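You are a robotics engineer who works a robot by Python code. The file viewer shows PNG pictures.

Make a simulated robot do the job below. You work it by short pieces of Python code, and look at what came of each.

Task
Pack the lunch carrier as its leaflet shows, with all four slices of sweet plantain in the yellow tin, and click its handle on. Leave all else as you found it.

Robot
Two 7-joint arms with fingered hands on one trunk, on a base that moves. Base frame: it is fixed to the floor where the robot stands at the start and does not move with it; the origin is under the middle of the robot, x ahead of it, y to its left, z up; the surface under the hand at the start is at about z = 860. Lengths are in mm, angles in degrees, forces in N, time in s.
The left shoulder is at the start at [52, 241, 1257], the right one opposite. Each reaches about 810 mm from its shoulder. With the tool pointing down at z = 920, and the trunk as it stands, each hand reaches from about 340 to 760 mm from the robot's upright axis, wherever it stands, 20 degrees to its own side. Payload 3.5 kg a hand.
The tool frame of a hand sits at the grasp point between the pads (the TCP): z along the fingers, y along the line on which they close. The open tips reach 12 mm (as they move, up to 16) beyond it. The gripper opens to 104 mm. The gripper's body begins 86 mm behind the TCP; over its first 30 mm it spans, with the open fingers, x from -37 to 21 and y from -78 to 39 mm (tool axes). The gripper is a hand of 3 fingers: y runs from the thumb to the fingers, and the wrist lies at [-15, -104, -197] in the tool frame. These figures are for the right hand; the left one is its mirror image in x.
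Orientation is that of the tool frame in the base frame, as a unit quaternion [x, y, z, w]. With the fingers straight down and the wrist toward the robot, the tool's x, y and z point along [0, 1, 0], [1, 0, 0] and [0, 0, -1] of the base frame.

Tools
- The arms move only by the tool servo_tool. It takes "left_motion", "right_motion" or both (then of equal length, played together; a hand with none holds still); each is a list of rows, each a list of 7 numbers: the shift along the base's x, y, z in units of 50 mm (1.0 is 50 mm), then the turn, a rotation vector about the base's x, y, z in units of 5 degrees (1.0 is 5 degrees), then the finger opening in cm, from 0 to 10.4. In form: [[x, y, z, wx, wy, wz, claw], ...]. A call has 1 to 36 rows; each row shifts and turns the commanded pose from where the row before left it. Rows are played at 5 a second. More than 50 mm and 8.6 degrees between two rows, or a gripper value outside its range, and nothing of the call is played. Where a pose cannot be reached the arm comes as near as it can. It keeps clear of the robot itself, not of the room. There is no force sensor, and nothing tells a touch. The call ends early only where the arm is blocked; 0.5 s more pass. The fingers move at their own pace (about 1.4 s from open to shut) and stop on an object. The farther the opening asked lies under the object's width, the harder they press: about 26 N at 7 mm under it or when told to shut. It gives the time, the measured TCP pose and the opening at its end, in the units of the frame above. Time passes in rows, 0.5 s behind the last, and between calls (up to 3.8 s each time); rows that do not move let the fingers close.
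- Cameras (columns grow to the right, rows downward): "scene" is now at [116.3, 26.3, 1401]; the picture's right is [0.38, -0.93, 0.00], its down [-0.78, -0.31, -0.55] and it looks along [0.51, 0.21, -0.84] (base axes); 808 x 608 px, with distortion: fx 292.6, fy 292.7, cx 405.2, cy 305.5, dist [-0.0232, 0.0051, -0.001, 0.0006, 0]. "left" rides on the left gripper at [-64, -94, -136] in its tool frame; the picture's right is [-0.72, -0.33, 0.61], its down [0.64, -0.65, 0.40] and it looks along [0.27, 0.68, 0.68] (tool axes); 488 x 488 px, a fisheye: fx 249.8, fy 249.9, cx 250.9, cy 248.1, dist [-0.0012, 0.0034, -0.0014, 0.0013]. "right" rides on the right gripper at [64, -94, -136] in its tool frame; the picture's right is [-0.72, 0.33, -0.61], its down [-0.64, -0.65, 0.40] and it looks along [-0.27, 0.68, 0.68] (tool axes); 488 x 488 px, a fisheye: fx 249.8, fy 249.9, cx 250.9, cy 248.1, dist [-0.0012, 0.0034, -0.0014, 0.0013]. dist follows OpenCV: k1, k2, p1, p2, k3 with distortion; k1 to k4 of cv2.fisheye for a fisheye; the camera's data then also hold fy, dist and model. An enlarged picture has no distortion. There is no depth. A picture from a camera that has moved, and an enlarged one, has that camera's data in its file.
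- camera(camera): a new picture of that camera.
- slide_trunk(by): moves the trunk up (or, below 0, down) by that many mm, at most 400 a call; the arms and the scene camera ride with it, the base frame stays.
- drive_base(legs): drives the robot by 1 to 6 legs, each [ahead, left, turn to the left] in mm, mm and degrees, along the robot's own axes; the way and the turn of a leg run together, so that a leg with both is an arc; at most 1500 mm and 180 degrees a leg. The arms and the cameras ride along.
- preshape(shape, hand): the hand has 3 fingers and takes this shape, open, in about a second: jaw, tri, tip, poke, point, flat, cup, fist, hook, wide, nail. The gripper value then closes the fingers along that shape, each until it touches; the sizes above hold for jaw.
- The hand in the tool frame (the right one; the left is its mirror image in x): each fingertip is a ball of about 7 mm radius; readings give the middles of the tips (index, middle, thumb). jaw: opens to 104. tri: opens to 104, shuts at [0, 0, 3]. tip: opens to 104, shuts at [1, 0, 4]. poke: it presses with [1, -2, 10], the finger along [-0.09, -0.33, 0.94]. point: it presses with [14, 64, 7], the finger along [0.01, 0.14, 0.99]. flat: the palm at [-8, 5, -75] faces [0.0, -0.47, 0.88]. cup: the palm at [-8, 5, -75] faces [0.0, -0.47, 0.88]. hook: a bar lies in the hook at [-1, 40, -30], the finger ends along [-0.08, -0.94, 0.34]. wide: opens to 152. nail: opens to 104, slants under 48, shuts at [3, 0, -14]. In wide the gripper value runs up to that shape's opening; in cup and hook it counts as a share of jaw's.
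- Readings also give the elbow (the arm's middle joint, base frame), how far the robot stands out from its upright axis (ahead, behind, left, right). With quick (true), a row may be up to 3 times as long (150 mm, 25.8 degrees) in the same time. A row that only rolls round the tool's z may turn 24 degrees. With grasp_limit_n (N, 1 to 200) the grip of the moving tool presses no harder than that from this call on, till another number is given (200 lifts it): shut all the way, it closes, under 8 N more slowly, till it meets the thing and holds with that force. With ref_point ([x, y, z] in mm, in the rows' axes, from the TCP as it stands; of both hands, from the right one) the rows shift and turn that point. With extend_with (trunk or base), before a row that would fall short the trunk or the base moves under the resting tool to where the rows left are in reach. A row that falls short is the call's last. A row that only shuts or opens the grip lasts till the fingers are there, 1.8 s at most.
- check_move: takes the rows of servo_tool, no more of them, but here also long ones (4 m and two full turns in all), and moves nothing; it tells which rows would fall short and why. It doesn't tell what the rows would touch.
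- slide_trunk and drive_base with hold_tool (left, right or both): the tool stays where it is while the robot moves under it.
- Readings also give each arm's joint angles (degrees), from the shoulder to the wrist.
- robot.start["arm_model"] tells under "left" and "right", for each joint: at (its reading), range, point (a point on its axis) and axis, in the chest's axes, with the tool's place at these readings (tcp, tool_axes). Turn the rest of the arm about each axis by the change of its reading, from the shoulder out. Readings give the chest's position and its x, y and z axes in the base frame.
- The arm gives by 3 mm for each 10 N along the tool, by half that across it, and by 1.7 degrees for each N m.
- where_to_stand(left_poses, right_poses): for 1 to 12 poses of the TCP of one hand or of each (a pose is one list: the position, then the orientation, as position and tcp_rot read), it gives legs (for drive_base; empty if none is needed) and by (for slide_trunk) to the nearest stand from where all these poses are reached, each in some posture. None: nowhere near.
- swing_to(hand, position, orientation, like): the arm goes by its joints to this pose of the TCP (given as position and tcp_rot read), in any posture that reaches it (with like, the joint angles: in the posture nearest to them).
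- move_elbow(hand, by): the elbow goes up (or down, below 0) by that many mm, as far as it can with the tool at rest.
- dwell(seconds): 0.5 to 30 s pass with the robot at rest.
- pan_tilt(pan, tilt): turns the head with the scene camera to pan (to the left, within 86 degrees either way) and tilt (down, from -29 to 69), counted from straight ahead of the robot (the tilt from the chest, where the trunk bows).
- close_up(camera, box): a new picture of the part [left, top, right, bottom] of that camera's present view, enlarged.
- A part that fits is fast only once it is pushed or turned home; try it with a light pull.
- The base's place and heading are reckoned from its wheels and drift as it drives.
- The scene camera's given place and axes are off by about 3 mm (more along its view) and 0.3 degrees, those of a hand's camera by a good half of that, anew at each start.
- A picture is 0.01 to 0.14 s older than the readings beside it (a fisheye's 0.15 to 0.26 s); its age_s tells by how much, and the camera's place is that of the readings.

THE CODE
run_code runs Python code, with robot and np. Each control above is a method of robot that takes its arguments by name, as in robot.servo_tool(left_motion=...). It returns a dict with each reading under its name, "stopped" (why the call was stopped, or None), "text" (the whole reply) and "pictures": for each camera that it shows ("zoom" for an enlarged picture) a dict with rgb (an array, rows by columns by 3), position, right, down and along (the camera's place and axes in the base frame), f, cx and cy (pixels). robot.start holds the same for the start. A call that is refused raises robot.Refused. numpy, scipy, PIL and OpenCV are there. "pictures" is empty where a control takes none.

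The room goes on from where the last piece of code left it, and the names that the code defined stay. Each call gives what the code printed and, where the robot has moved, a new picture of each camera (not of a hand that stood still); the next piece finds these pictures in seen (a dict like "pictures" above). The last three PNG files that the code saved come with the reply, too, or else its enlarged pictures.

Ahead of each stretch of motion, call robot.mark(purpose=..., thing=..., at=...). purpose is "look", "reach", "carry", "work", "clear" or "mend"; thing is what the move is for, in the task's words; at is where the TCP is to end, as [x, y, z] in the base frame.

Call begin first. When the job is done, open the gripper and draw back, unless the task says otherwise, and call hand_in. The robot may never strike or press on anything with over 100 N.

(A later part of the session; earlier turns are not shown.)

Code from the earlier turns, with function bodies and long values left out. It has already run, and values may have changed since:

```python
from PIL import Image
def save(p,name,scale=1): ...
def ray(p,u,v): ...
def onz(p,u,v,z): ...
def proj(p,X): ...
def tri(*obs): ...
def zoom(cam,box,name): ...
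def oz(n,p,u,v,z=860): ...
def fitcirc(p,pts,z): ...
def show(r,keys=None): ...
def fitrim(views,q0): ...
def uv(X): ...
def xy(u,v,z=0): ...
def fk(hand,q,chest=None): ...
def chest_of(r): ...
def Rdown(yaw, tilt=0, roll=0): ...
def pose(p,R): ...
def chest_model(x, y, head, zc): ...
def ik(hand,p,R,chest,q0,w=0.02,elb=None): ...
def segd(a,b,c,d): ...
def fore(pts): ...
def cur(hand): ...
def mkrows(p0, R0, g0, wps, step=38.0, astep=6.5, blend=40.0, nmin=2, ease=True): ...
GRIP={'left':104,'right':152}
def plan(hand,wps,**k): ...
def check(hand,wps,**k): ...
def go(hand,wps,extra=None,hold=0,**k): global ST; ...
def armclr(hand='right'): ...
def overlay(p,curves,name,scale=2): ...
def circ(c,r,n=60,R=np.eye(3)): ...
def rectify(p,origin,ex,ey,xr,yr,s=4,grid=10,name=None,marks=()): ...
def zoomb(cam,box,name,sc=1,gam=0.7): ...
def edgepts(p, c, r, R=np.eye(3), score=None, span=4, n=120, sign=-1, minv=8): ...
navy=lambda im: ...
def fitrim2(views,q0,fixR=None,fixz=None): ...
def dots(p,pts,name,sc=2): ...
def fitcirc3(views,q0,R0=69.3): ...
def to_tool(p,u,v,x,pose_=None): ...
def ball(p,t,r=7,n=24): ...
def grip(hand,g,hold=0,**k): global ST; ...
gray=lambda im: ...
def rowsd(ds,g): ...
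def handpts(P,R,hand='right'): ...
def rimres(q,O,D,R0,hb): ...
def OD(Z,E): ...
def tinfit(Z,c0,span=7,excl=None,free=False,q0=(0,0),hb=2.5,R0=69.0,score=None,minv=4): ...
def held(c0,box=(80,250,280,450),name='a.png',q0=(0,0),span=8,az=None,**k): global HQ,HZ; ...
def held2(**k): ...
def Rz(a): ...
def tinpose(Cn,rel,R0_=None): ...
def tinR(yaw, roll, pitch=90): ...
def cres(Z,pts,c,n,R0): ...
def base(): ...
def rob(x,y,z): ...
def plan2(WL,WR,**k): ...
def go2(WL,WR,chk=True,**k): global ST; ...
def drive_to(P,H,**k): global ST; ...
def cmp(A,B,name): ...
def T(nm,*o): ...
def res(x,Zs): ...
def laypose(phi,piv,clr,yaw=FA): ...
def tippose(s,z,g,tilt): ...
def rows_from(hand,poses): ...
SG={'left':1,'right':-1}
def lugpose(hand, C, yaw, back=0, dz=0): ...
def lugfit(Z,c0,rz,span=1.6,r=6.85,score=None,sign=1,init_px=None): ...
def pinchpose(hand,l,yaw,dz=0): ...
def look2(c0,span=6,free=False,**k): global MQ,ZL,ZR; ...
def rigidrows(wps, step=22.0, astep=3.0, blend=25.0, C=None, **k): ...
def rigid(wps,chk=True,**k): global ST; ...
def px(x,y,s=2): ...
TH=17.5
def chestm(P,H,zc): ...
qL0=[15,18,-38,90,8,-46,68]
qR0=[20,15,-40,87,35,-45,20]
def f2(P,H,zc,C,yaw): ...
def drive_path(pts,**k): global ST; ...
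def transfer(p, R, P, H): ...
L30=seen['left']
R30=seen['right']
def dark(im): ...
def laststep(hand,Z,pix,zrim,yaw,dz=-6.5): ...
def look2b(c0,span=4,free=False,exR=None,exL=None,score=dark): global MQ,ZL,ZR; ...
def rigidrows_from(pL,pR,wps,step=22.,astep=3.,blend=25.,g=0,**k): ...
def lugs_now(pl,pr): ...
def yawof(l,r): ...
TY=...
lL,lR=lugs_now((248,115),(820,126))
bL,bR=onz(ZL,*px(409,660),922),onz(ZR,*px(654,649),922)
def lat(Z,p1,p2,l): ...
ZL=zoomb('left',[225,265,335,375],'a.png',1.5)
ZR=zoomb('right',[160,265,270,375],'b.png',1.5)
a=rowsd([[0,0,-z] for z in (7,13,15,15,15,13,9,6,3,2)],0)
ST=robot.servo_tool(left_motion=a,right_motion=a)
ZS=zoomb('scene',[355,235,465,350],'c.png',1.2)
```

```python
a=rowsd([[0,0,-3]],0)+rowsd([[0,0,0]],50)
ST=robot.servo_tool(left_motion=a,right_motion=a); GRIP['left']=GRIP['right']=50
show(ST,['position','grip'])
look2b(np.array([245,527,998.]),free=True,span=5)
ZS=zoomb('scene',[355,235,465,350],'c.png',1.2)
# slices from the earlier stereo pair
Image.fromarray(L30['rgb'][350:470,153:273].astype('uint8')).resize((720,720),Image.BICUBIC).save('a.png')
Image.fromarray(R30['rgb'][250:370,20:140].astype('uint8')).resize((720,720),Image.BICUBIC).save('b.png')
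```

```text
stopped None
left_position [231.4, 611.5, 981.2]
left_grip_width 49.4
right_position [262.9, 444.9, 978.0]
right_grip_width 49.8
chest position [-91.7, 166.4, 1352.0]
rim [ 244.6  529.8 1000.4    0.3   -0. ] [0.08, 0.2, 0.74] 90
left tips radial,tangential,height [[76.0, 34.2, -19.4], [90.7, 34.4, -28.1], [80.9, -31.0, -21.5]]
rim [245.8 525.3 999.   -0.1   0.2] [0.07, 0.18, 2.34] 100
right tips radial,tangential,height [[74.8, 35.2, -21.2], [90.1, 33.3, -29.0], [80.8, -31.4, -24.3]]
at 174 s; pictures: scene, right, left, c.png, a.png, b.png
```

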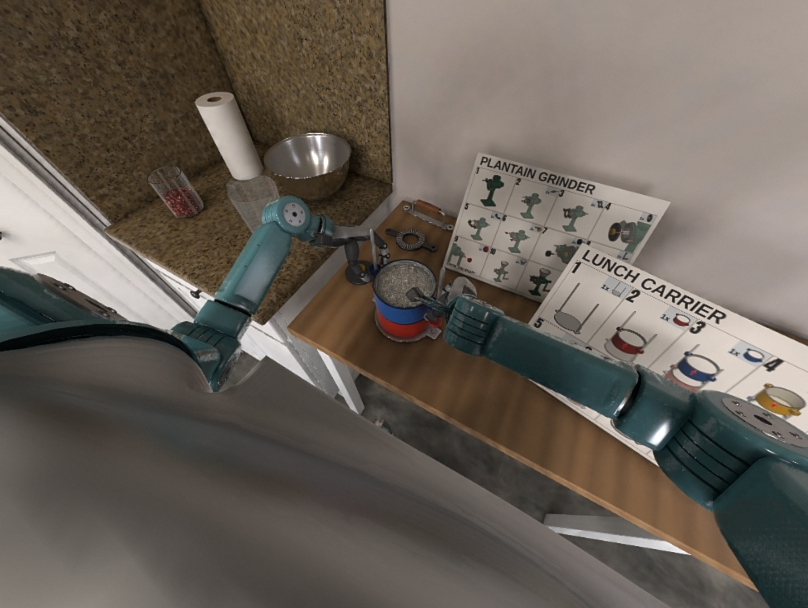

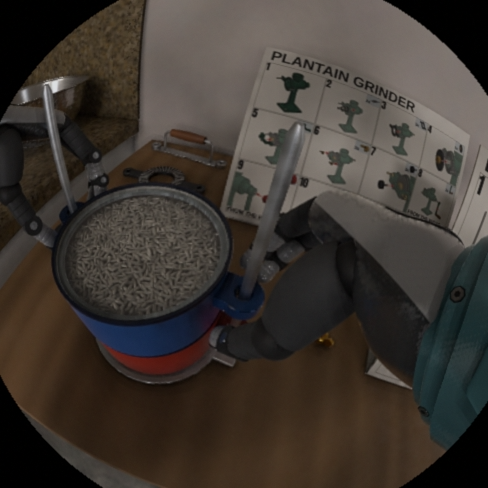

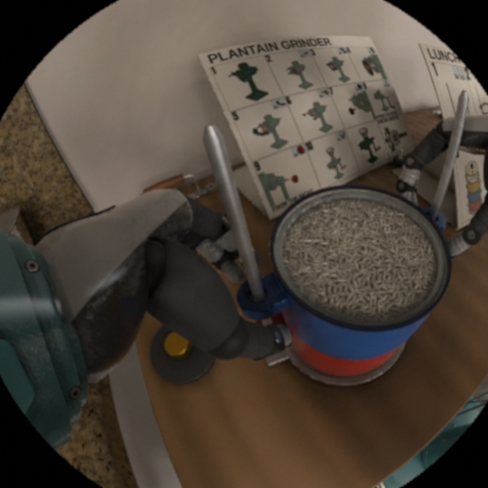

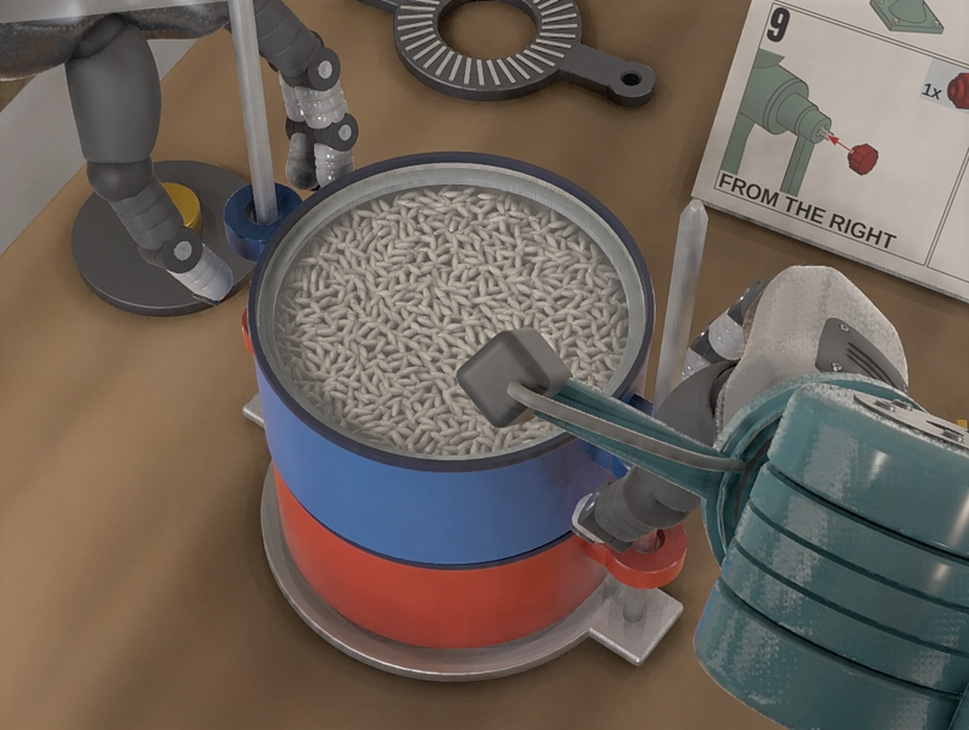

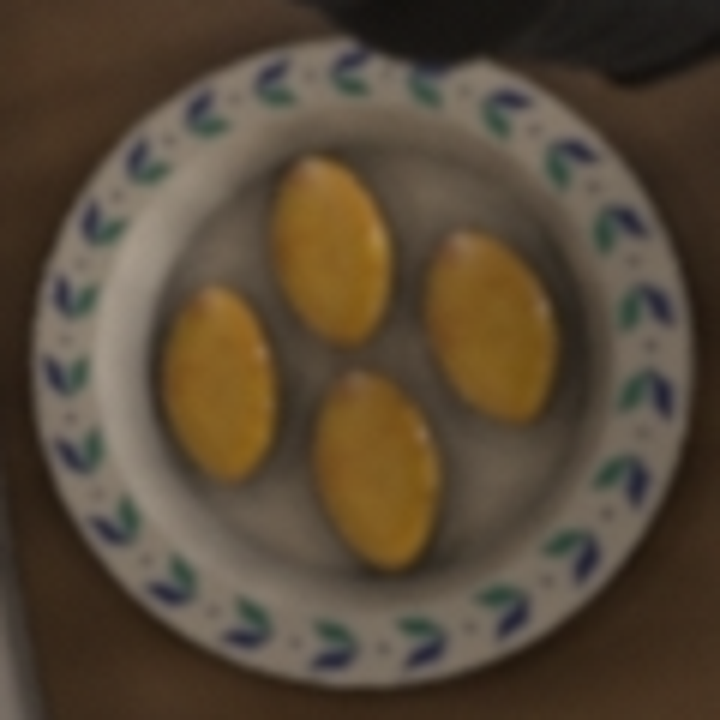

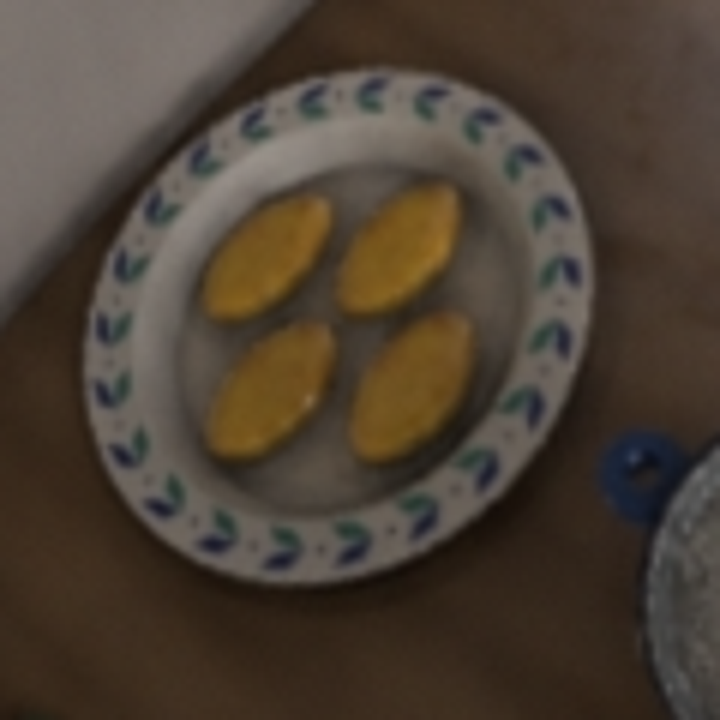

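```python
def cl(x,y): return (153+(x+.5)/6-.5,350+(y+.5)/6-.5)
SL={}
for nm,p1,p2,w1,w2 in (('A',(212,288),(232,485),(163,385),(278,380)),('B',(315,155),(348,348),(272,255),(392,245)),('C',(360,370),(395,572),(315,478),(440,465)),('D',(462,233),(525,422),(430,345),(552,310))):
    a_,b_=uv(onz(L30,*cl(*p1),874)),uv(onz(L30,*cl(*p2),874)); d=b_-a_
    w=np.linalg.norm(onz(L30,*cl(*w1),874)-onz(L30,*cl(*w2),874))
    SL[nm]=((a_+b_)/2,np.degrees(np.arctan2(-d[0],d[1]))); print(nm,(a_+b_)/2,'len',np.linalg.norm(d).round(1),'w',w.round(1),'pinch yaw',SL[nm][1].round(1))
print('plate',[uv(onz(L30,*cl(*p),880)) for p in ((30,380),(695,370),(370,690))])
Sx=dict(seen['scene'])
LEAN=14
def f1(hand,P,H,zc,p,R,q0):
    ch=chest_model(P[0],P[1],H,zc); q,e,pts=ik(hand,p,R,ch,q0)
    return f'{hand[0]} e{e:.0f} {q.round(0).astype(int).tolist()} elb {uv(pts[3]).round(0).astype(int).tolist()} '
for u0,v0,h in ((-15,-500,0),(-15,-500,12),(-15,-440,0),(-15,-560,10)):
    for zc in (1300,1350,1400):
        P=xy(u0,v0); print(u0,v0,h,zc,'far slice',f1('right',P,TH+h,zc,xy(722,-712,868),Rdown(TH+5),qR0),'| near',f1('right',P,TH+h,zc,xy(632,-712,868),Rdown(TH-10),qR0),'| tin',f1('right',P,TH+h,zc,xy(545,-450,885),Rdown(TH),qR0))
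```

```text
A [ 723.5 -706.9  874. ] len 69.4 w 41.2 pinch yaw -6.1
B [ 675.7 -744.6  874. ] len 69.3 w 42.0 pinch yaw -3.2
C [ 678.2 -667.4  874. ] len 68.9 w 41.2 pinch yaw -4.6
D [ 629.7 -704.7  874. ] len 67.2 w 41.0 pinch yaw 2.5
plate [array([ 791.1, -720.1,  880. ]), array([ 572.7, -670.9,  880. ]), array([ 696.8, -596.3,  880. ])]
-15 -500 0 1300 far slice r e39 [66, 3, -34, 11, 32, -29, 0] elb [312, -736, 1178]  | near r e0 [49, 13, -38, 53, 13, -56, 37] elb [261, -788, 1104]  | tin r e0 [45, -11, -49, 58, -4, -69, 51] elb [241, -661, 1091] 
-15 -500 0 1350 far slice r e63 [61, 3, -39, 11, 33, -22, 4] elb [295, -735, 1207]  | near r e0 [53, 7, -42, 31, 14, -41, 37] elb [271, -756, 1169]  | tin r e0 [46, -14, -52, 42, -5, -56, 55] elb [237, -644, 1151] 
-15 -500 0 1400 far slice r e91 [56, 3, -43, 11, 31, -16, 10] elb [278, -735, 1239]  | near r e21 [54, 1, -43, 11, 12, -24, 38] elb [271, -724, 1229]  | tin r e8 [52, -22, -61, 11, 1, -36, 63] elb [235, -600, 1235] 
-15 -500 12 1300 far slice r e2 [65, 16, -35, 12, 42, -34, -3] elb [360, -731, 1176]  | near r e0 [35, 28, -27, 73, 13, -63, 41] elb [268, -816, 1078]  | tin r e0 [37, 2, -41, 76, -6, -77, 53] elb [260, -678, 1057] 
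-15 -500 12 1350 far slice r e26 [59, 13, -22, 11, 30, -26, -4] elb [342, -729, 1203]  | near r e0 [36, 24, -30, 59, 11, -52, 42] elb [268, -797, 1126]  | tin r e0 [36, 1, -43, 65, -8, -67, 56] elb [252, -670, 1108] 
-15 -500 12 1400 far slice r e54 [53, 13, -24, 11, 29, -19, 0] elb [323, -728, 1233]  | near r e0 [40, 19, -34, 39, 11, -38, 43] elb [280, -766, 1185]  | tin r e0 [38, -3, -46, 48, -9, -55, 61] elb [251, -652, 1168] 
-15 -440 0 1300 far slice r e41 [66, 7, -26, 11, 33, -29, -10] elb [311, -704, 1178]  | near r e0 [49, 19, -36, 53, 19, -53, 31] elb [254, -759, 1107]  | tin r e0 [41, -2, -45, 70, -2, -71, 46] elb [229, -648, 1068] 
-15 -440 0 1350 far slice r e65 [61, 8, -39, 11, 43, -22, -6] elb [294, -701, 1207]  | near r e0 [52, 13, -40, 31, 21, -38, 28] elb [268, -726, 1170]  | tin r e0 [40, -4, -46, 58, -4, -60, 48] elb [222, -636, 1121] 
-15 -440 0 1400 far slice r e93 [56, 7, -36, 11, 37, -16, -4] elb [277, -699, 1239]  | near r e21 [53, 6, -36, 11, 18, -22, 25] elb [271, -693, 1229]  | tin r e0 [42, -9, -49, 38, -4, -47, 53] elb [226, -612, 1187] 
-15 -560 10 1300 far slice r e10 [66, 7, -27, 12, 25, -33, 6] elb [351, -761, 1177]  | near r e0 [40, 19, -32, 68, 7, -65, 45] elb [277, -835, 1078]  | tin r e0 [45, -8, -47, 59, -7, -73, 58] elb [269, -686, 1088] 
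-15 -560 10 1350 far slice r e34 [60, 7, -30, 11, 24, -25, 10] elb [333, -762, 1204]  | near r e0 [41, 15, -35, 53, 6, -53, 47] elb [277, -816, 1131]  | tin r e0 [46, -11, -50, 44, -7, -61, 63] elb [263, -671, 1148] 
-15 -560 10 1400 far slice r e62 [55, 8, -47, 11, 32, -18, 20] elb [315, -763, 1234]  | near r e0 [47, 9, -42, 26, 7, -36, 51] elb [292, -776, 1203]  | tin r e6 [53, -20, -62, 11, 0, -40, 72] elb [256, -624, 1235]
at 174 s; pictures: none, as the robot has not moved
```

```python
YC=xy(535,-555,930)
for u0,v0,h in ((-10,-440,20),(-10,-440,28),(-10,-380,25),(-10,-500,25)):
    for zc in (1300,1335):
        P=xy(u0,v0); print(u0,v0,h,zc,'far',f1('right',P,TH+h,zc,xy(726,-712,868),Rdown(TH-6),qR0),'| B',f1('right',P,TH+h,zc,xy(676,-748,868),Rdown(TH-3),qR0),'| near',f1('right',P,TH+h,zc,xy(630,-705,868),Rdown(TH+2),qR0),'| tin',f1('right',P,TH+h,zc,xy(545,-450,885),Rdown(TH+10),qR0))
        print('      two-hand',f2(P,TH+h,zc,YC,TH+3),f2(P,TH+h,zc,YC+[0,0,300],TH+20))
```

```text
-10 -440 20 1300 far r e0 [46, 37, -28, 45, 32, -46, 23] elb [350, -745, 1130]  | B r e0 [30, 47, -21, 64, 36, -48, 24] elb [300, -807, 1116]  | near r e0 [19, 47, -17, 82, 32, -53, 30] elb [267, -823, 1102]  | tin r e0 [25, 21, -31, 98, 4, -76, 42] elb [265, -693, 1038] 
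      two-hand | l e0 [49, -23, -56, 48, 10, -56, 49] elb [190, -258, 1121] | r e0 [-2, 42, 3, 110, 35, -62, 34] elb [191, -835, 1072]  | l e0 [88, -23, -60, 68, 35, -98, 78] elb [253, -236, 1284] | r e0 [48, 62, -7, 107, 74, -94, 28] elb [322, -856, 1216] 
-10 -440 20 1335 far r e0 [51, 31, -32, 27, 36, -35, 16] elb [362, -712, 1173]  | B r e0 [32, 43, -24, 55, 37, -42, 21] elb [304, -789, 1145]  | near r e0 [20, 44, -20, 74, 30, -47, 28] elb [267, -809, 1127]  | tin r e0 [23, 19, -31, 91, 2, -70, 43] elb [255, -688, 1069] 
      two-hand | l e0 [57, -23, -77, 36, 26, -44, 59] elb [203, -257, 1180] | r e0 [-2, 41, -1, 104, 34, -56, 34] elb [188, -832, 1104]  | l e0 [81, -23, -60, 69, 29, -96, 77] elb [246, -239, 1288] | r e0 [40, 62, -5, 108, 72, -89, 27] elb [306, -862, 1236] 
-10 -440 28 1300 far r e0 [31, 49, -20, 57, 35, -47, 29] elb [352, -766, 1126]  | B r e0 [12, 56, -10, 72, 40, -46, 30] elb [306, -821, 1130]  | near r e0 [0, 51, 0, 88, 33, -52, 32] elb [269, -827, 1107]  | tin r e0 [16, 27, -22, 106, 4, -78, 45] elb [277, -702, 1036] 
      two-hand | l e21 [64, -23, -90, 47, 34, -44, 65] elb [190, -223, 1163] | r e0 [-15, 34, 22, 115, 36, -64, 28] elb [182, -811, 1060]  | l e13 [113, -23, -90, 64, 73, -71, 89] elb [210, -212, 1384] | r e0 [29, 61, 23, 112, 72, -104, 26] elb [343, -827, 1184] 
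-10 -440 28 1335 far r e0 [34, 44, -23, 46, 36, -40, 26] elb [357, -745, 1155]  | B r e0 [15, 52, -15, 64, 39, -40, 28] elb [310, -806, 1154]  | near r e0 [3, 50, -7, 81, 31, -46, 33] elb [273, -819, 1137]  | tin r e0 [14, 25, -23, 99, 2, -71, 45] elb [266, -698, 1066] 
      two-hand | l e30 [59, -23, -90, 42, 31, -38, 65] elb [176, -230, 1181] | r e0 [-16, 35, 17, 109, 34, -57, 28] elb [179, -814, 1096]  | l e12 [106, -23, -90, 65, 66, -71, 90] elb [213, -210, 1390] | r e0 [21, 57, 25, 113, 68, -101, 23] elb [327, -825, 1195] 
-10 -380 25 1300 far r e0 [37, 48, -22, 46, 44, -42, 16] elb [350, -716, 1137]  | B r e0 [18, 57, -15, 62, 50, -41, 18] elb [302, -774, 1141]  | near r e0 [3, 57, -5, 81, 43, -45, 26] elb [263, -793, 1132]  | tin r e0 [12, 32, -19, 108, 10, -74, 41] elb [257, -687, 1045] 
      two-hand | l e41 [61, -23, -90, 50, 28, -45, 73] elb [196, -176, 1154] | r e0 [-16, 38, 25, 109, 45, -61, 19] elb [168, -775, 1073]  | l e36 [113, -23, -90, 67, 70, -69, 96] elb [222, -163, 1382] | r e0 [28, 61, 26, 105, 73, -105, 16] elb [320, -787, 1186] 
-10 -380 25 1335 far r e0 [43, 43, -25, 30, 47, -34, 7] elb [363, -684, 1171]  | B r e0 [22, 53, -19, 52, 51, -36, 12] elb [309, -754, 1163]  | near r e0 [7, 55, -12, 73, 42, -39, 25] elb [269, -782, 1158]  | tin r e0 [11, 30, -20, 101, 7, -68, 41] elb [247, -681, 1074] 
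      two-hand | l e49 [57, -23, -90, 46, 24, -40, 73] elb [182, -182, 1174] | r e0 [-17, 40, 19, 103, 44, -53, 20] elb [168, -781, 1112]  | l e36 [105, -23, -90, 68, 63, -69, 97] elb [225, -162, 1387] | r e0 [21, 58, 28, 106, 70, -102, 14] elb [305, -785, 1198] 
-10 -500 25 1300 far r e0 [39, 39, -25, 56, 26, -52, 34] elb [356, -792, 1114]  | B r e0 [23, 47, -16, 74, 29, -53, 34] elb [310, -851, 1106]  | near r e0 [14, 45, -13, 88, 24, -58, 37] elb [281, -857, 1088]  | tin r e0 [26, 17, -31, 95, -1, -79, 47] elb [286, -709, 1036] 
      two-hand | l e0 [48, -21, -52, 50, 13, -55, 39] elb [171, -291, 1115] | r e0 [-3, 35, 4, 115, 27, -67, 39] elb [207, -857, 1052]  | l e0 [81, -23, -51, 72, 27, -100, 67] elb [231, -273, 1254] | r e0 [47, 63, -6, 113, 71, -96, 37] elb [354, -887, 1214] 
-10 -500 25 1335 far r e0 [41, 35, -28, 45, 26, -44, 33] elb [359, -772, 1149]  | B r e0 [24, 44, -19, 66, 28, -47, 33] elb [311, -836, 1133]  | near r e0 [15, 42, -15, 81, 22, -52, 36] elb [279, -845, 1114]  | tin r e0 [24, 16, -32, 89, -2, -72, 48] elb [276, -706, 1068] 
      two-hand | l e0 [49, -23, -56, 38, 16, -46, 39] elb [172, -302, 1159] | r e0 [-4, 34, 1, 109, 25, -61, 38] elb [200, -854, 1084]  | l e0 [74, -23, -51, 73, 21, -98, 65] elb [221, -277, 1259] | r e0 [38, 62, -4, 114, 69, -91, 36] elb [338, -894, 1232]
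at 174 s; pictures: none, as the robot has not moved
```

```python
for u0,v0,h in ((-10,-620,-15),(-10,-620,-25),(-10,-560,-20),(-10,-680,-20)):
    for zc in (1310,1350):
        P=xy(u0,v0); print(u0,v0,h,zc,'far',f1('left',P,TH+h,zc,xy(726,-712,868),Rdown(TH-6),qL0),'| B',f1('left',P,TH+h,zc,xy(676,-748,868),Rdown(TH-3),qL0),'| near',f1('left',P,TH+h,zc,xy(630,-705,868),Rdown(TH+2),qL0),'| tin',f1('left',P,TH+h,zc,xy(545,-450,885),Rdown(TH-10),qL0))
        print('      two-hand',f2(P,TH+h,zc,YC,TH+3),f2(P,TH+h,zc,YC+[0,0,300],TH-5))
ZR_=R30
print('grinder'); 
for nm,o in (('near prong tip',((L30,369,240),(R30,268,294))),):
    T(nm,*o)
```

```text
-10 -620 -15 1310 far l e53 [64, -10, -27, 11, -6, -32, 42] elb [342, -529, 1184]  | B l e35 [63, -15, -26, 11, -14, -38, 52] elb [327, -554, 1183]  | near l e0 [56, -7, -45, 33, -1, -56, 59] elb [322, -516, 1141]  | tin l e0 [23, 46, -37, 101, 23, -61, 45] elb [244, -224, 1107] 
      two-hand | l e0 [16, 45, -28, 109, 23, -63, 61] elb [222, -218, 1098] | r e0 [44, -11, -46, 60, 14, -58, 34] elb [192, -840, 1099]  | l e0 [57, 47, -19, 116, 56, -104, 50] elb [333, -238, 1203] | r e0 [72, -15, -39, 79, 23, -100, 49] elb [265, -844, 1224] 
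-10 -620 -15 1350 far l e73 [60, -9, -26, 11, -11, -27, 45] elb [330, -523, 1208]  | B l e55 [59, -14, -35, 11, -11, -32, 57] elb [316, -546, 1206]  | near l e10 [59, -13, -48, 11, -1, -40, 63] elb [313, -546, 1202]  | tin l e0 [22, 43, -40, 93, 20, -54, 45] elb [238, -236, 1136] 
      two-hand | l e0 [15, 43, -31, 102, 20, -56, 60] elb [214, -228, 1128] | r e0 [44, -13, -46, 49, 15, -49, 32] elb [189, -829, 1143]  | l e0 [49, 49, -19, 117, 53, -98, 50] elb [312, -227, 1225] | r e0 [66, -14, -41, 80, 21, -96, 48] elb [251, -844, 1237] 
-10 -620 -25 1310 far l e19 [65, 0, -36, 11, 7, -36, 42] elb [378, -551, 1183]  | B l e3 [65, -6, -39, 12, 1, -43, 53] elb [361, -578, 1181]  | near l e0 [45, 10, -41, 59, 0, -68, 61] elb [344, -482, 1097]  | tin l e0 [7, 60, -28, 109, 22, -57, 58] elb [275, -204, 1148] 
      two-hand | l e0 [-4, 55, -13, 117, 22, -59, 70] elb [242, -201, 1129] | r e0 [53, -23, -56, 39, 24, -47, 31] elb [185, -820, 1146]  | l e0 [39, 66, -2, 124, 65, -99, 56] elb [338, -211, 1224] | r e0 [79, -23, -46, 65, 31, -90, 48] elb [231, -845, 1260] 
-10 -620 -25 1350 far l e39 [61, 1, -50, 11, 15, -30, 50] elb [366, -544, 1205]  | B l e22 [60, -5, -35, 11, -6, -36, 57] elb [350, -569, 1203]  | near l e0 [46, 6, -42, 45, -2, -58, 64] elb [337, -501, 1143]  | tin l e0 [8, 55, -32, 102, 18, -52, 58] elb [268, -217, 1168] 
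      two-hand | l e0 [-3, 52, -18, 110, 18, -54, 70] elb [237, -210, 1156] | r e7 [61, -23, -89, 28, 52, -31, 40] elb [193, -819, 1207]  | l e0 [28, 65, 1, 125, 61, -93, 56] elb [319, -204, 1246] | r e0 [72, -23, -46, 66, 26, -87, 46] elb [220, -839, 1270] 
-10 -560 -20 1310 far l e60 [64, -9, -27, 11, -9, -33, 49] elb [350, -499, 1185]  | B l e47 [63, -15, -27, 11, -16, -38, 58] elb [332, -523, 1184]  | near l e3 [64, -14, -47, 12, 0, -48, 65] elb [328, -526, 1182]  | tin l e0 [21, 43, -36, 104, 17, -67, 51] elb [270, -198, 1094] 
      two-hand | l e0 [15, 41, -27, 112, 16, -69, 65] elb [247, -196, 1081] | r e0 [46, -9, -46, 58, 22, -56, 26] elb [177, -809, 1105]  | l e0 [57, 45, -20, 119, 52, -109, 57] elb [370, -223, 1198] | r e0 [73, -11, -39, 78, 29, -97, 44] elb [244, -824, 1227] 
-10 -560 -20 1350 far l e80 [60, -9, -31, 11, -10, -28, 53] elb [339, -492, 1209]  | B l e66 [59, -13, -33, 11, -15, -33, 62] elb [322, -514, 1208]  | near l e21 [59, -13, -52, 11, 0, -42, 70] elb [318, -516, 1203]  | tin l e0 [20, 40, -38, 96, 14, -60, 51] elb [262, -209, 1124] 
      two-hand | l e0 [13, 38, -29, 104, 13, -62, 65] elb [237, -204, 1112] | r e0 [46, -12, -46, 47, 23, -47, 22] elb [177, -795, 1150]  | l e0 [50, 46, -20, 120, 48, -103, 57] elb [350, -210, 1219] | r e0 [67, -11, -40, 79, 26, -94, 43] elb [230, -823, 1241] 
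-10 -680 -20 1310 far l e16 [65, 0, -36, 11, 12, -35, 35] elb [371, -577, 1182]  | B l e0 [59, 0, -42, 28, 6, -49, 49] elb [355, -575, 1152]  | near l e0 [44, 12, -41, 63, 3, -67, 57] elb [328, -496, 1092]  | tin l e0 [9, 62, -28, 105, 28, -50, 49] elb [243, -238, 1156] 
      two-hand | l e0 [0, 63, -18, 112, 29, -50, 68] elb [223, -225, 1162] | r e0 [59, -23, -73, 37, 30, -45, 48] elb [212, -862, 1162]  | l e0 [38, 66, 0, 118, 68, -96, 46] elb [299, -241, 1223] | r e0 [84, -23, -54, 63, 35, -88, 58] elb [252, -881, 1278] 
-10 -680 -20 1350 far l e35 [61, 1, -49, 11, 18, -28, 42] elb [358, -571, 1204]  | B l e14 [60, -4, -44, 11, 5, -35, 52] elb [344, -597, 1203]  | near l e0 [44, 9, -42, 50, 1, -57, 59] elb [322, -514, 1135]  | tin l e0 [10, 57, -33, 97, 25, -45, 49] elb [240, -252, 1177] 
      two-hand | l e0 [1, 59, -23, 105, 25, -46, 67] elb [219, -238, 1181] | r e12 [60, -23, -90, 31, 41, -34, 54] elb [208, -859, 1204]  | l e0 [27, 65, 3, 120, 64, -90, 46] elb [280, -236, 1245] | r e0 [76, -23, -53, 63, 29, -86, 56] elb [242, -878, 1287] 
grinder
near prong tip [ 544.  -713.  1033.8] table [ 304.4 -843.6 1033.8] [0.9, 0.9]
at 174 s; pictures: none, as the robot has not moved
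```

```python
for u0,v0,h in ((-10,-770,-18),(-10,-760,-26),(-10,-820,-18),(-10,-720,-30)):
    for zc in (1310,1350):
        P=xy(u0,v0); print(u0,v0,h,zc,'far',f1('left',P,TH+h,zc,xy(726,-712,868),Rdown(TH-6),qL0),'| B',f1('left',P,TH+h,zc,xy(676,-748,868),Rdown(TH-3),qL0),'| near',f1('left',P,TH+h,zc,xy(630,-705,868),Rdown(TH+2),qL0),'| tin',f1('left',P,TH+h,zc,xy(545,-450,885),Rdown(TH),qL0))
for u0,v0,h in ((-20,-470,0),(-20,-440,5),(-20,-500,-8)):
    for zc in (1350,):
        P=xy(u0,v0); print(u0,v0,h,f2(P,TH+h,zc,YC,TH+3),f2(P,TH+h,zc,YC+[0,0,300],TH+h),f2(P,TH+h,zc,xy(545,-450,930),TH+3))
print(uv(np.array([245,527.5])))
```

```text
-10 -770 -18 1310 far l e0 [63, 7, -34, 15, 21, -36, 22] elb [376, -617, 1176]  | B l e0 [50, 14, -41, 50, 12, -55, 44] elb [344, -574, 1117]  | near l e0 [38, 23, -39, 73, 9, -66, 52] elb [312, -513, 1086]  | tin l e0 [3, 68, -25, 100, 31, -44, 55] elb [219, -299, 1186] 
-10 -770 -18 1350 far l e20 [60, 6, -38, 11, 21, -28, 25] elb [363, -619, 1203]  | B l e0 [52, 8, -42, 32, 11, -43, 43] elb [342, -605, 1167]  | near l e0 [38, 20, -40, 63, 7, -57, 53] elb [307, -528, 1124]  | tin l e0 [7, 64, -32, 92, 28, -40, 55] elb [220, -312, 1204] 
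-10 -760 -26 1310 far l e0 [50, 25, -37, 46, 22, -49, 35] elb [383, -558, 1128]  | B l e0 [42, 25, -37, 64, 12, -60, 49] elb [360, -549, 1102]  | near l e0 [31, 32, -34, 82, 10, -69, 57] elb [330, -494, 1083]  | tin l e0 [-27, 59, 10, 105, 30, -47, 48] elb [207, -305, 1165] 
-10 -760 -26 1350 far l e0 [54, 17, -36, 24, 22, -36, 29] elb [383, -601, 1181]  | B l e0 [43, 21, -39, 51, 11, -51, 49] elb [355, -568, 1141]  | near l e0 [31, 29, -36, 73, 7, -61, 58] elb [323, -507, 1118]  | tin l e0 [-17, 69, -14, 98, 22, -37, 68] elb [246, -303, 1234] 
-10 -820 -18 1310 far l e0 [56, 17, -36, 32, 26, -42, 21] elb [367, -610, 1148]  | B l e0 [46, 21, -40, 57, 16, -55, 41] elb [338, -581, 1110]  | near l e0 [35, 30, -37, 77, 13, -64, 50] elb [304, -524, 1090]  | tin l e0 [-5, 72, -17, 95, 39, -36, 48] elb [209, -337, 1205] 
-10 -820 -18 1350 far l e12 [59, 11, -31, 11, 25, -28, 14] elb [367, -645, 1202]  | B l e0 [47, 17, -41, 43, 15, -45, 40] elb [336, -606, 1152]  | near l e0 [35, 27, -39, 67, 11, -56, 51] elb [299, -539, 1125]  | tin l e0 [4, 68, -30, 87, 35, -32, 49] elb [215, -349, 1224] 
-10 -720 -30 1310 far l e0 [48, 26, -36, 49, 19, -52, 40] elb [393, -539, 1124]  | B l e0 [42, 24, -36, 64, 10, -62, 52] elb [373, -535, 1100]  | near l e0 [30, 31, -33, 83, 7, -71, 60] elb [344, -480, 1080]  | tin l e0 [-29, 52, 14, 110, 25, -53, 49] elb [211, -287, 1144] 
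-10 -720 -30 1350 far l e0 [51, 19, -37, 30, 19, -40, 37] elb [391, -574, 1172]  | B l e0 [42, 21, -38, 52, 9, -53, 53] elb [366, -554, 1140]  | near l e0 [30, 28, -35, 74, 5, -64, 62] elb [337, -493, 1115]  | tin l e0 [-25, 62, -3, 103, 19, -44, 65] elb [244, -281, 1209] 
-20 -470 0 | l e0 [37, 3, -47, 71, 6, -60, 55] elb [208, -233, 1110] | r e0 [31, 22, -32, 79, 30, -55, 27] elb [177, -809, 1109]  | l e0 [65, 2, -39, 91, 26, -100, 52] elb [300, -233, 1227] | r e0 [59, 26, -27, 102, 42, -99, 41] elb [266, -829, 1215]  | l e0 [36, 17, -43, 79, 18, -57, 48] elb [198, -157, 1112] | r e0 [35, 9, -36, 72, 17, -56, 35] elb [202, -736, 1107] 
-20 -440 5 | l e0 [41, -8, -49, 58, 4, -56, 54] elb [203, -241, 1128] | r e0 [25, 31, -26, 85, 34, -54, 27] elb [177, -809, 1113]  | l e0 [67, -10, -41, 82, 19, -99, 55] elb [279, -240, 1237] | r e0 [56, 38, -22, 103, 51, -95, 36] elb [268, -832, 1222]  | l e0 [40, 7, -47, 70, 15, -55, 46] elb [194, -162, 1118] | r e0 [30, 18, -31, 81, 20, -58, 35] elb [203, -737, 1099] 
-20 -500 -8 | l e0 [31, 16, -42, 85, 8, -63, 58] elb [219, -221, 1097] | r e0 [39, 10, -38, 68, 27, -53, 24] elb [175, -802, 1117]  | l e0 [63, 19, -34, 99, 37, -99, 47] elb [327, -222, 1221] | r e0 [62, 10, -33, 97, 29, -102, 46] elb [250, -815, 1214]  | l e0 [28, 31, -38, 90, 20, -57, 52] elb [206, -145, 1115] | r e0 [43, -5, -42, 56, 16, -51, 33] elb [200, -728, 1132] 
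[392.3 429.4]
at 174 s; pictures: none, as the robot has not moved
```

```python
P1=xy(-10,-750); H1=TH-28
Xt=Rdown(TY)[:,0]
pL,RL=cur('left'); pR,RR=cur('right'); b,h=base()
oL=SG['left']*Xt; oR=SG['right']*Xt
pl1,Rl1=transfer(xy(600,-690,1195),Rdown(TH+2),P1,H1)
WL=[(pL+oL*28+[0,0,30],RL,50),(pL+oL*45+[0,0,165],RL,52),(pl1,Rl1,56)]
WR=[(pR+oR*28+[0,0,30],RR,50),(pR+oR*60+[0,0,165],RR,50),(rob(370,-120,1225),Rdown(h+5,15,0),50)]
print(uv(pl1),uv(WR[-1][0]))
robot.mark(purpose='clear',thing='blue tin',at=list(map(float,pl1)))
r=go2(WL,WR,blend=20)
```

```text
[ 461.8  522.8 1195. ] [ 318.1   64.4 1225. ]
right hand would fall short: row 13, 14 (row 13: joint 4 at its end (1 is at the shoulder); short by 27.0 mm and 3.0 degrees; the last pose is in reach with the trunk moved by -100.0 mm; with extend_with the robot looks for a place from which the rows are in reach)
left fingertips at the last pose, as now bent (base frame): [[309.0, 658.0, 1190.0], [296.0, 669.0, 1190.0], [260.0, 614.0, 1191.0]]
right fingertips at the last pose, as now bent (base frame): [[312.0, 174.0, 1232.0], [317.0, 157.0, 1233.0], [255.0, 144.0, 1216.0]]
at 174 s; pictures: scene
```

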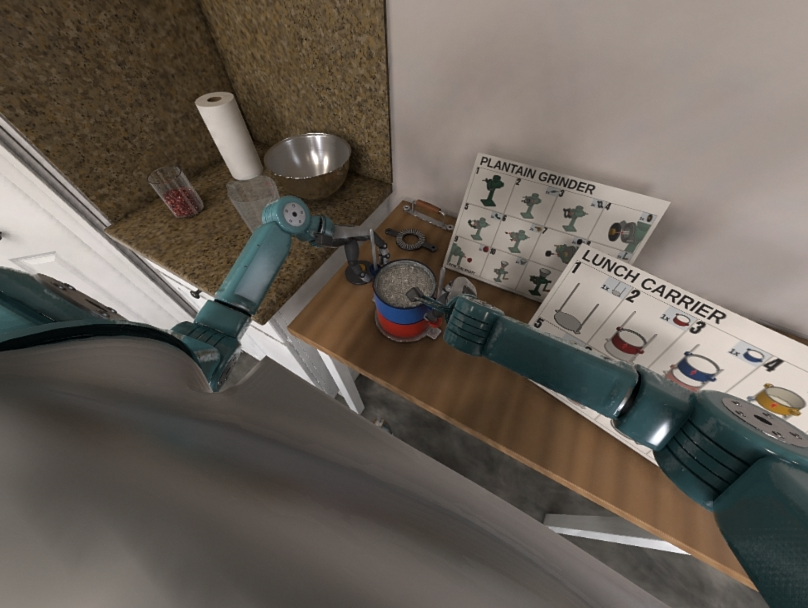

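```python
WR[-1]=(rob(455,-60,1225),Rdown(h+3,0,-SG['right']*14),50)
r=go2(WL,WR,blend=20)
```

```text
stopped None t 177.1 chest [-92.0, 166.2, 1351.0]
left [ 284.   638.4 1193.9] err [ 0.8  1.  -1.1] [ 0.2 -0.3 -0. ] grip 54.6 [51.2, 37.8, -21.9, 108.5, 25.5, -113.3, 48.3] elbow [-3.7, 629.8, 1210.6]
right [ 347.9  237.2 1227.2] err [ 0.3 -2.2  2.2] [ 0.  -0.   0.2] grip 49.8 [86.5, 35.1, -70.2, 119.1, 59.5, -86.9, 81.1] elbow [291.2, -124.4, 1334.2]
at 177 s; pictures: scene, right, left
```

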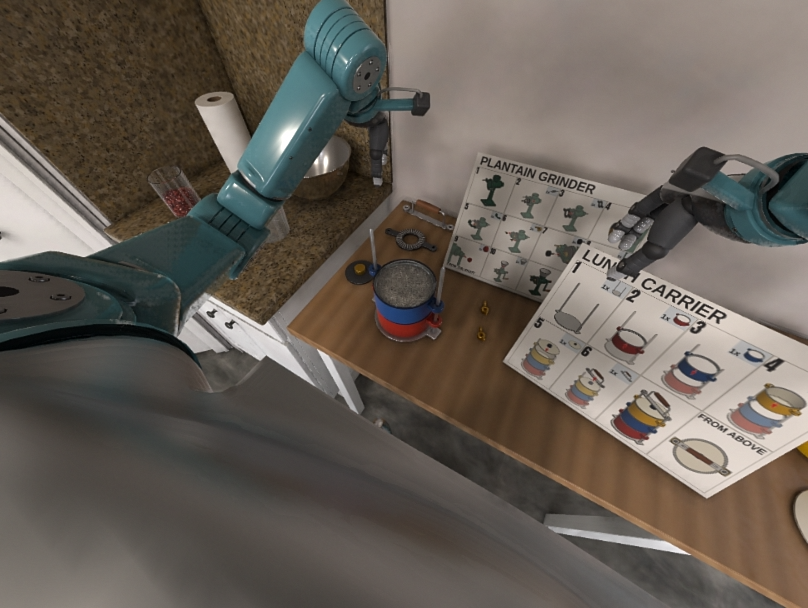

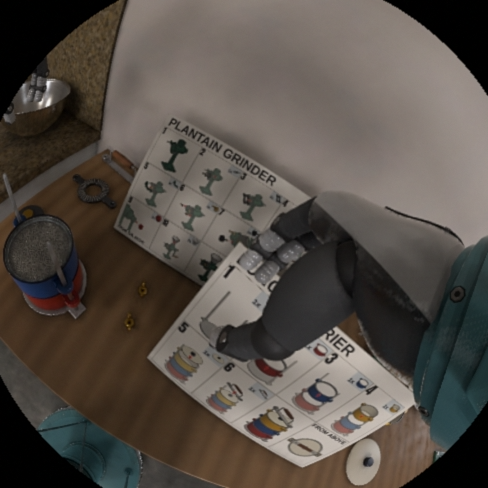

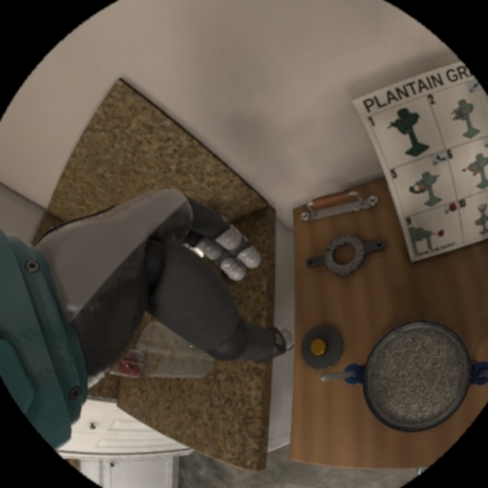

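```python
S40,L40,R40=seen['scene'],seen['left'],seen['right']
Z40h=zoomb('left',[290,165,390,265],'a.png',2)
robot.mark(purpose='reach',thing='slices of sweet plantain',at=list(map(float,xy(630,-705,868))))
drive_path([(xy(-65,-330),TH-12),(P1,H1)])
show(ST,['position','joint ang','elbow'])
```

```text
legs [[42.0, -516.4, -11.6], [196.0, -377.1, -16.0]] stopped None base table [ -10.1 -741.8] heading table -28.8 t 182.4
stopped None
left_position [779.0, -474.7, 1194.7]
left_joint angles [51.4, 37.8, -21.9, 108.3, 25.6, -113.5, 48.3]
left_elbow [524.7, -344.5, 1212.9]
right_position [643.9, -857.4, 1227.8]
right_joint angles [86.5, 35.1, -70.2, 119.1, 59.4, -86.9, 81.2]
right_elbow [424.2, -1152.7, 1335.2]
chest position [225.4, -709.7, 1351.3]
at 182 s; pictures: scene, right, left, a.png
```

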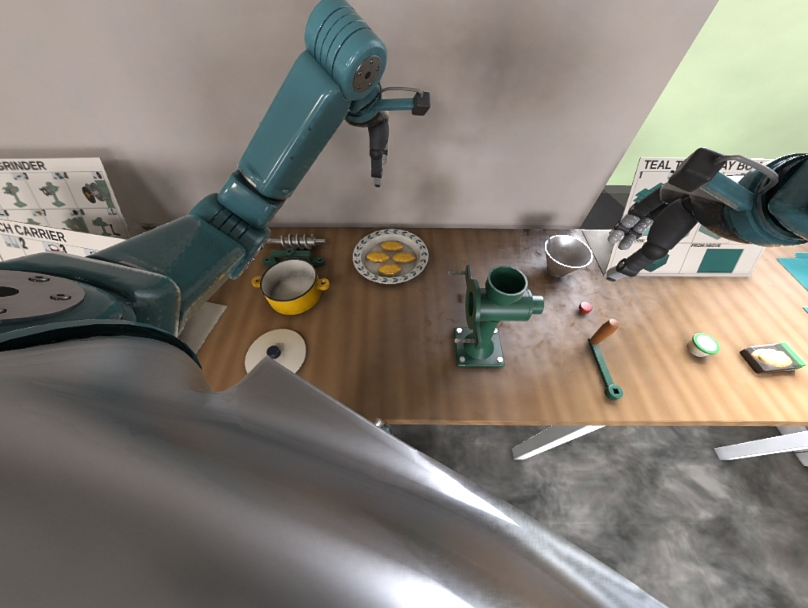

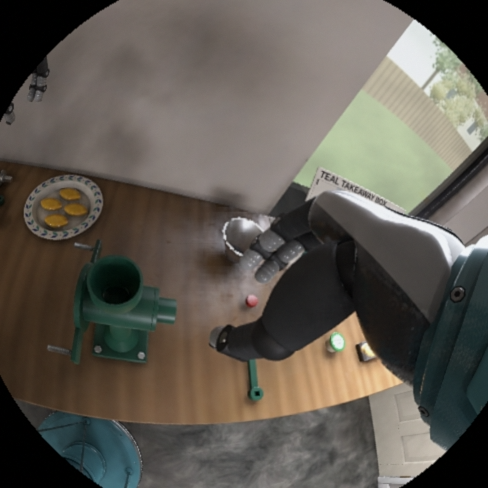

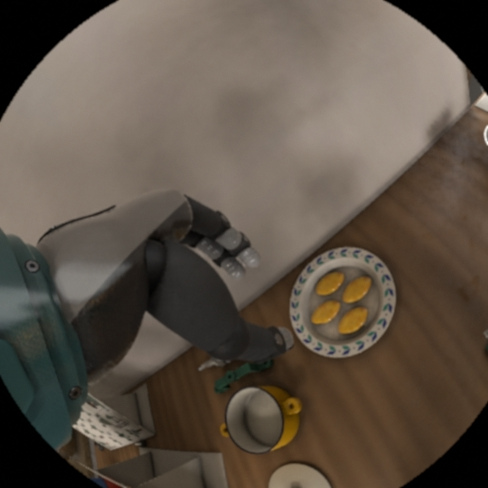

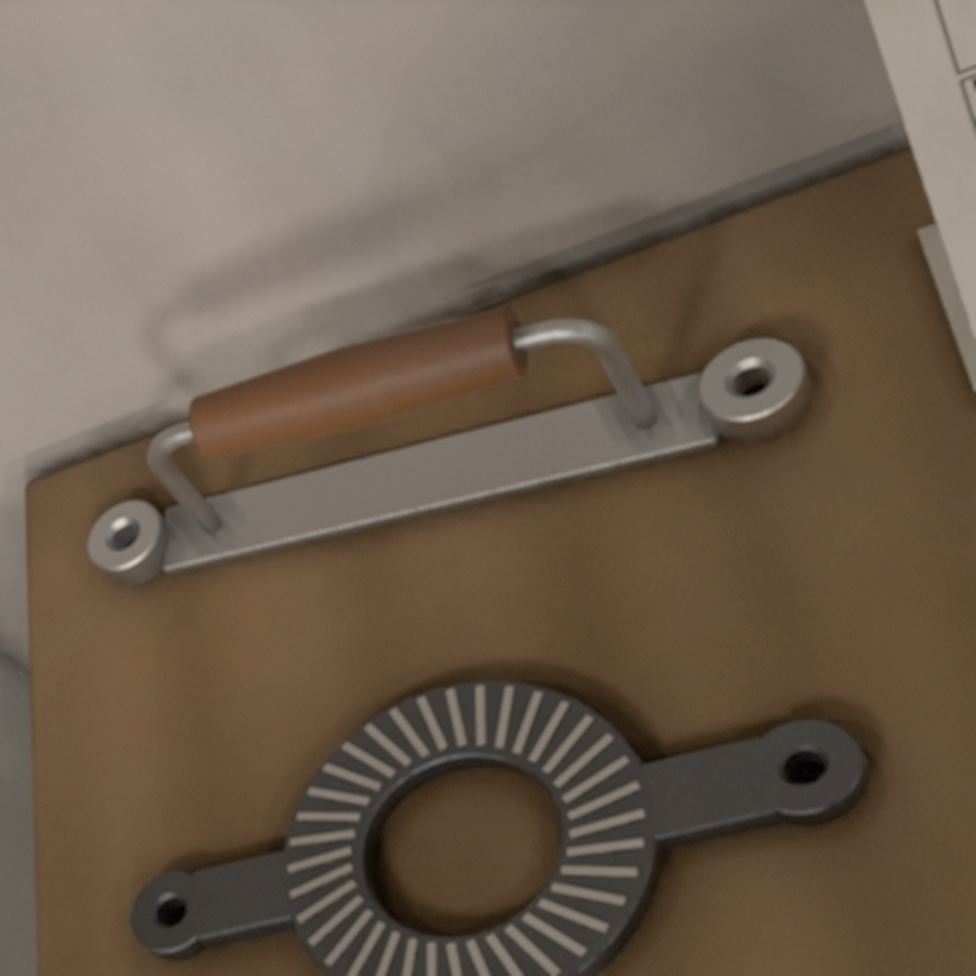

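```python
ZLp=zoomb('left',[283,242,403,362],'a.png',2); ZRp=zoomb('right',[18,162,110,254],'b.png',2); ZSp=zoomb('scene',[345,222,437,291],'c.png',1.3)
ZLy=robot.close_up(camera='left',box=[212,370,312,470])['pictures']['zoom']; ZSy=robot.close_up(camera='scene',box=[242,250,338,322])['pictures']['zoom']
```

```text
at 182 s; pictures: a.png, b.png, c.png
```

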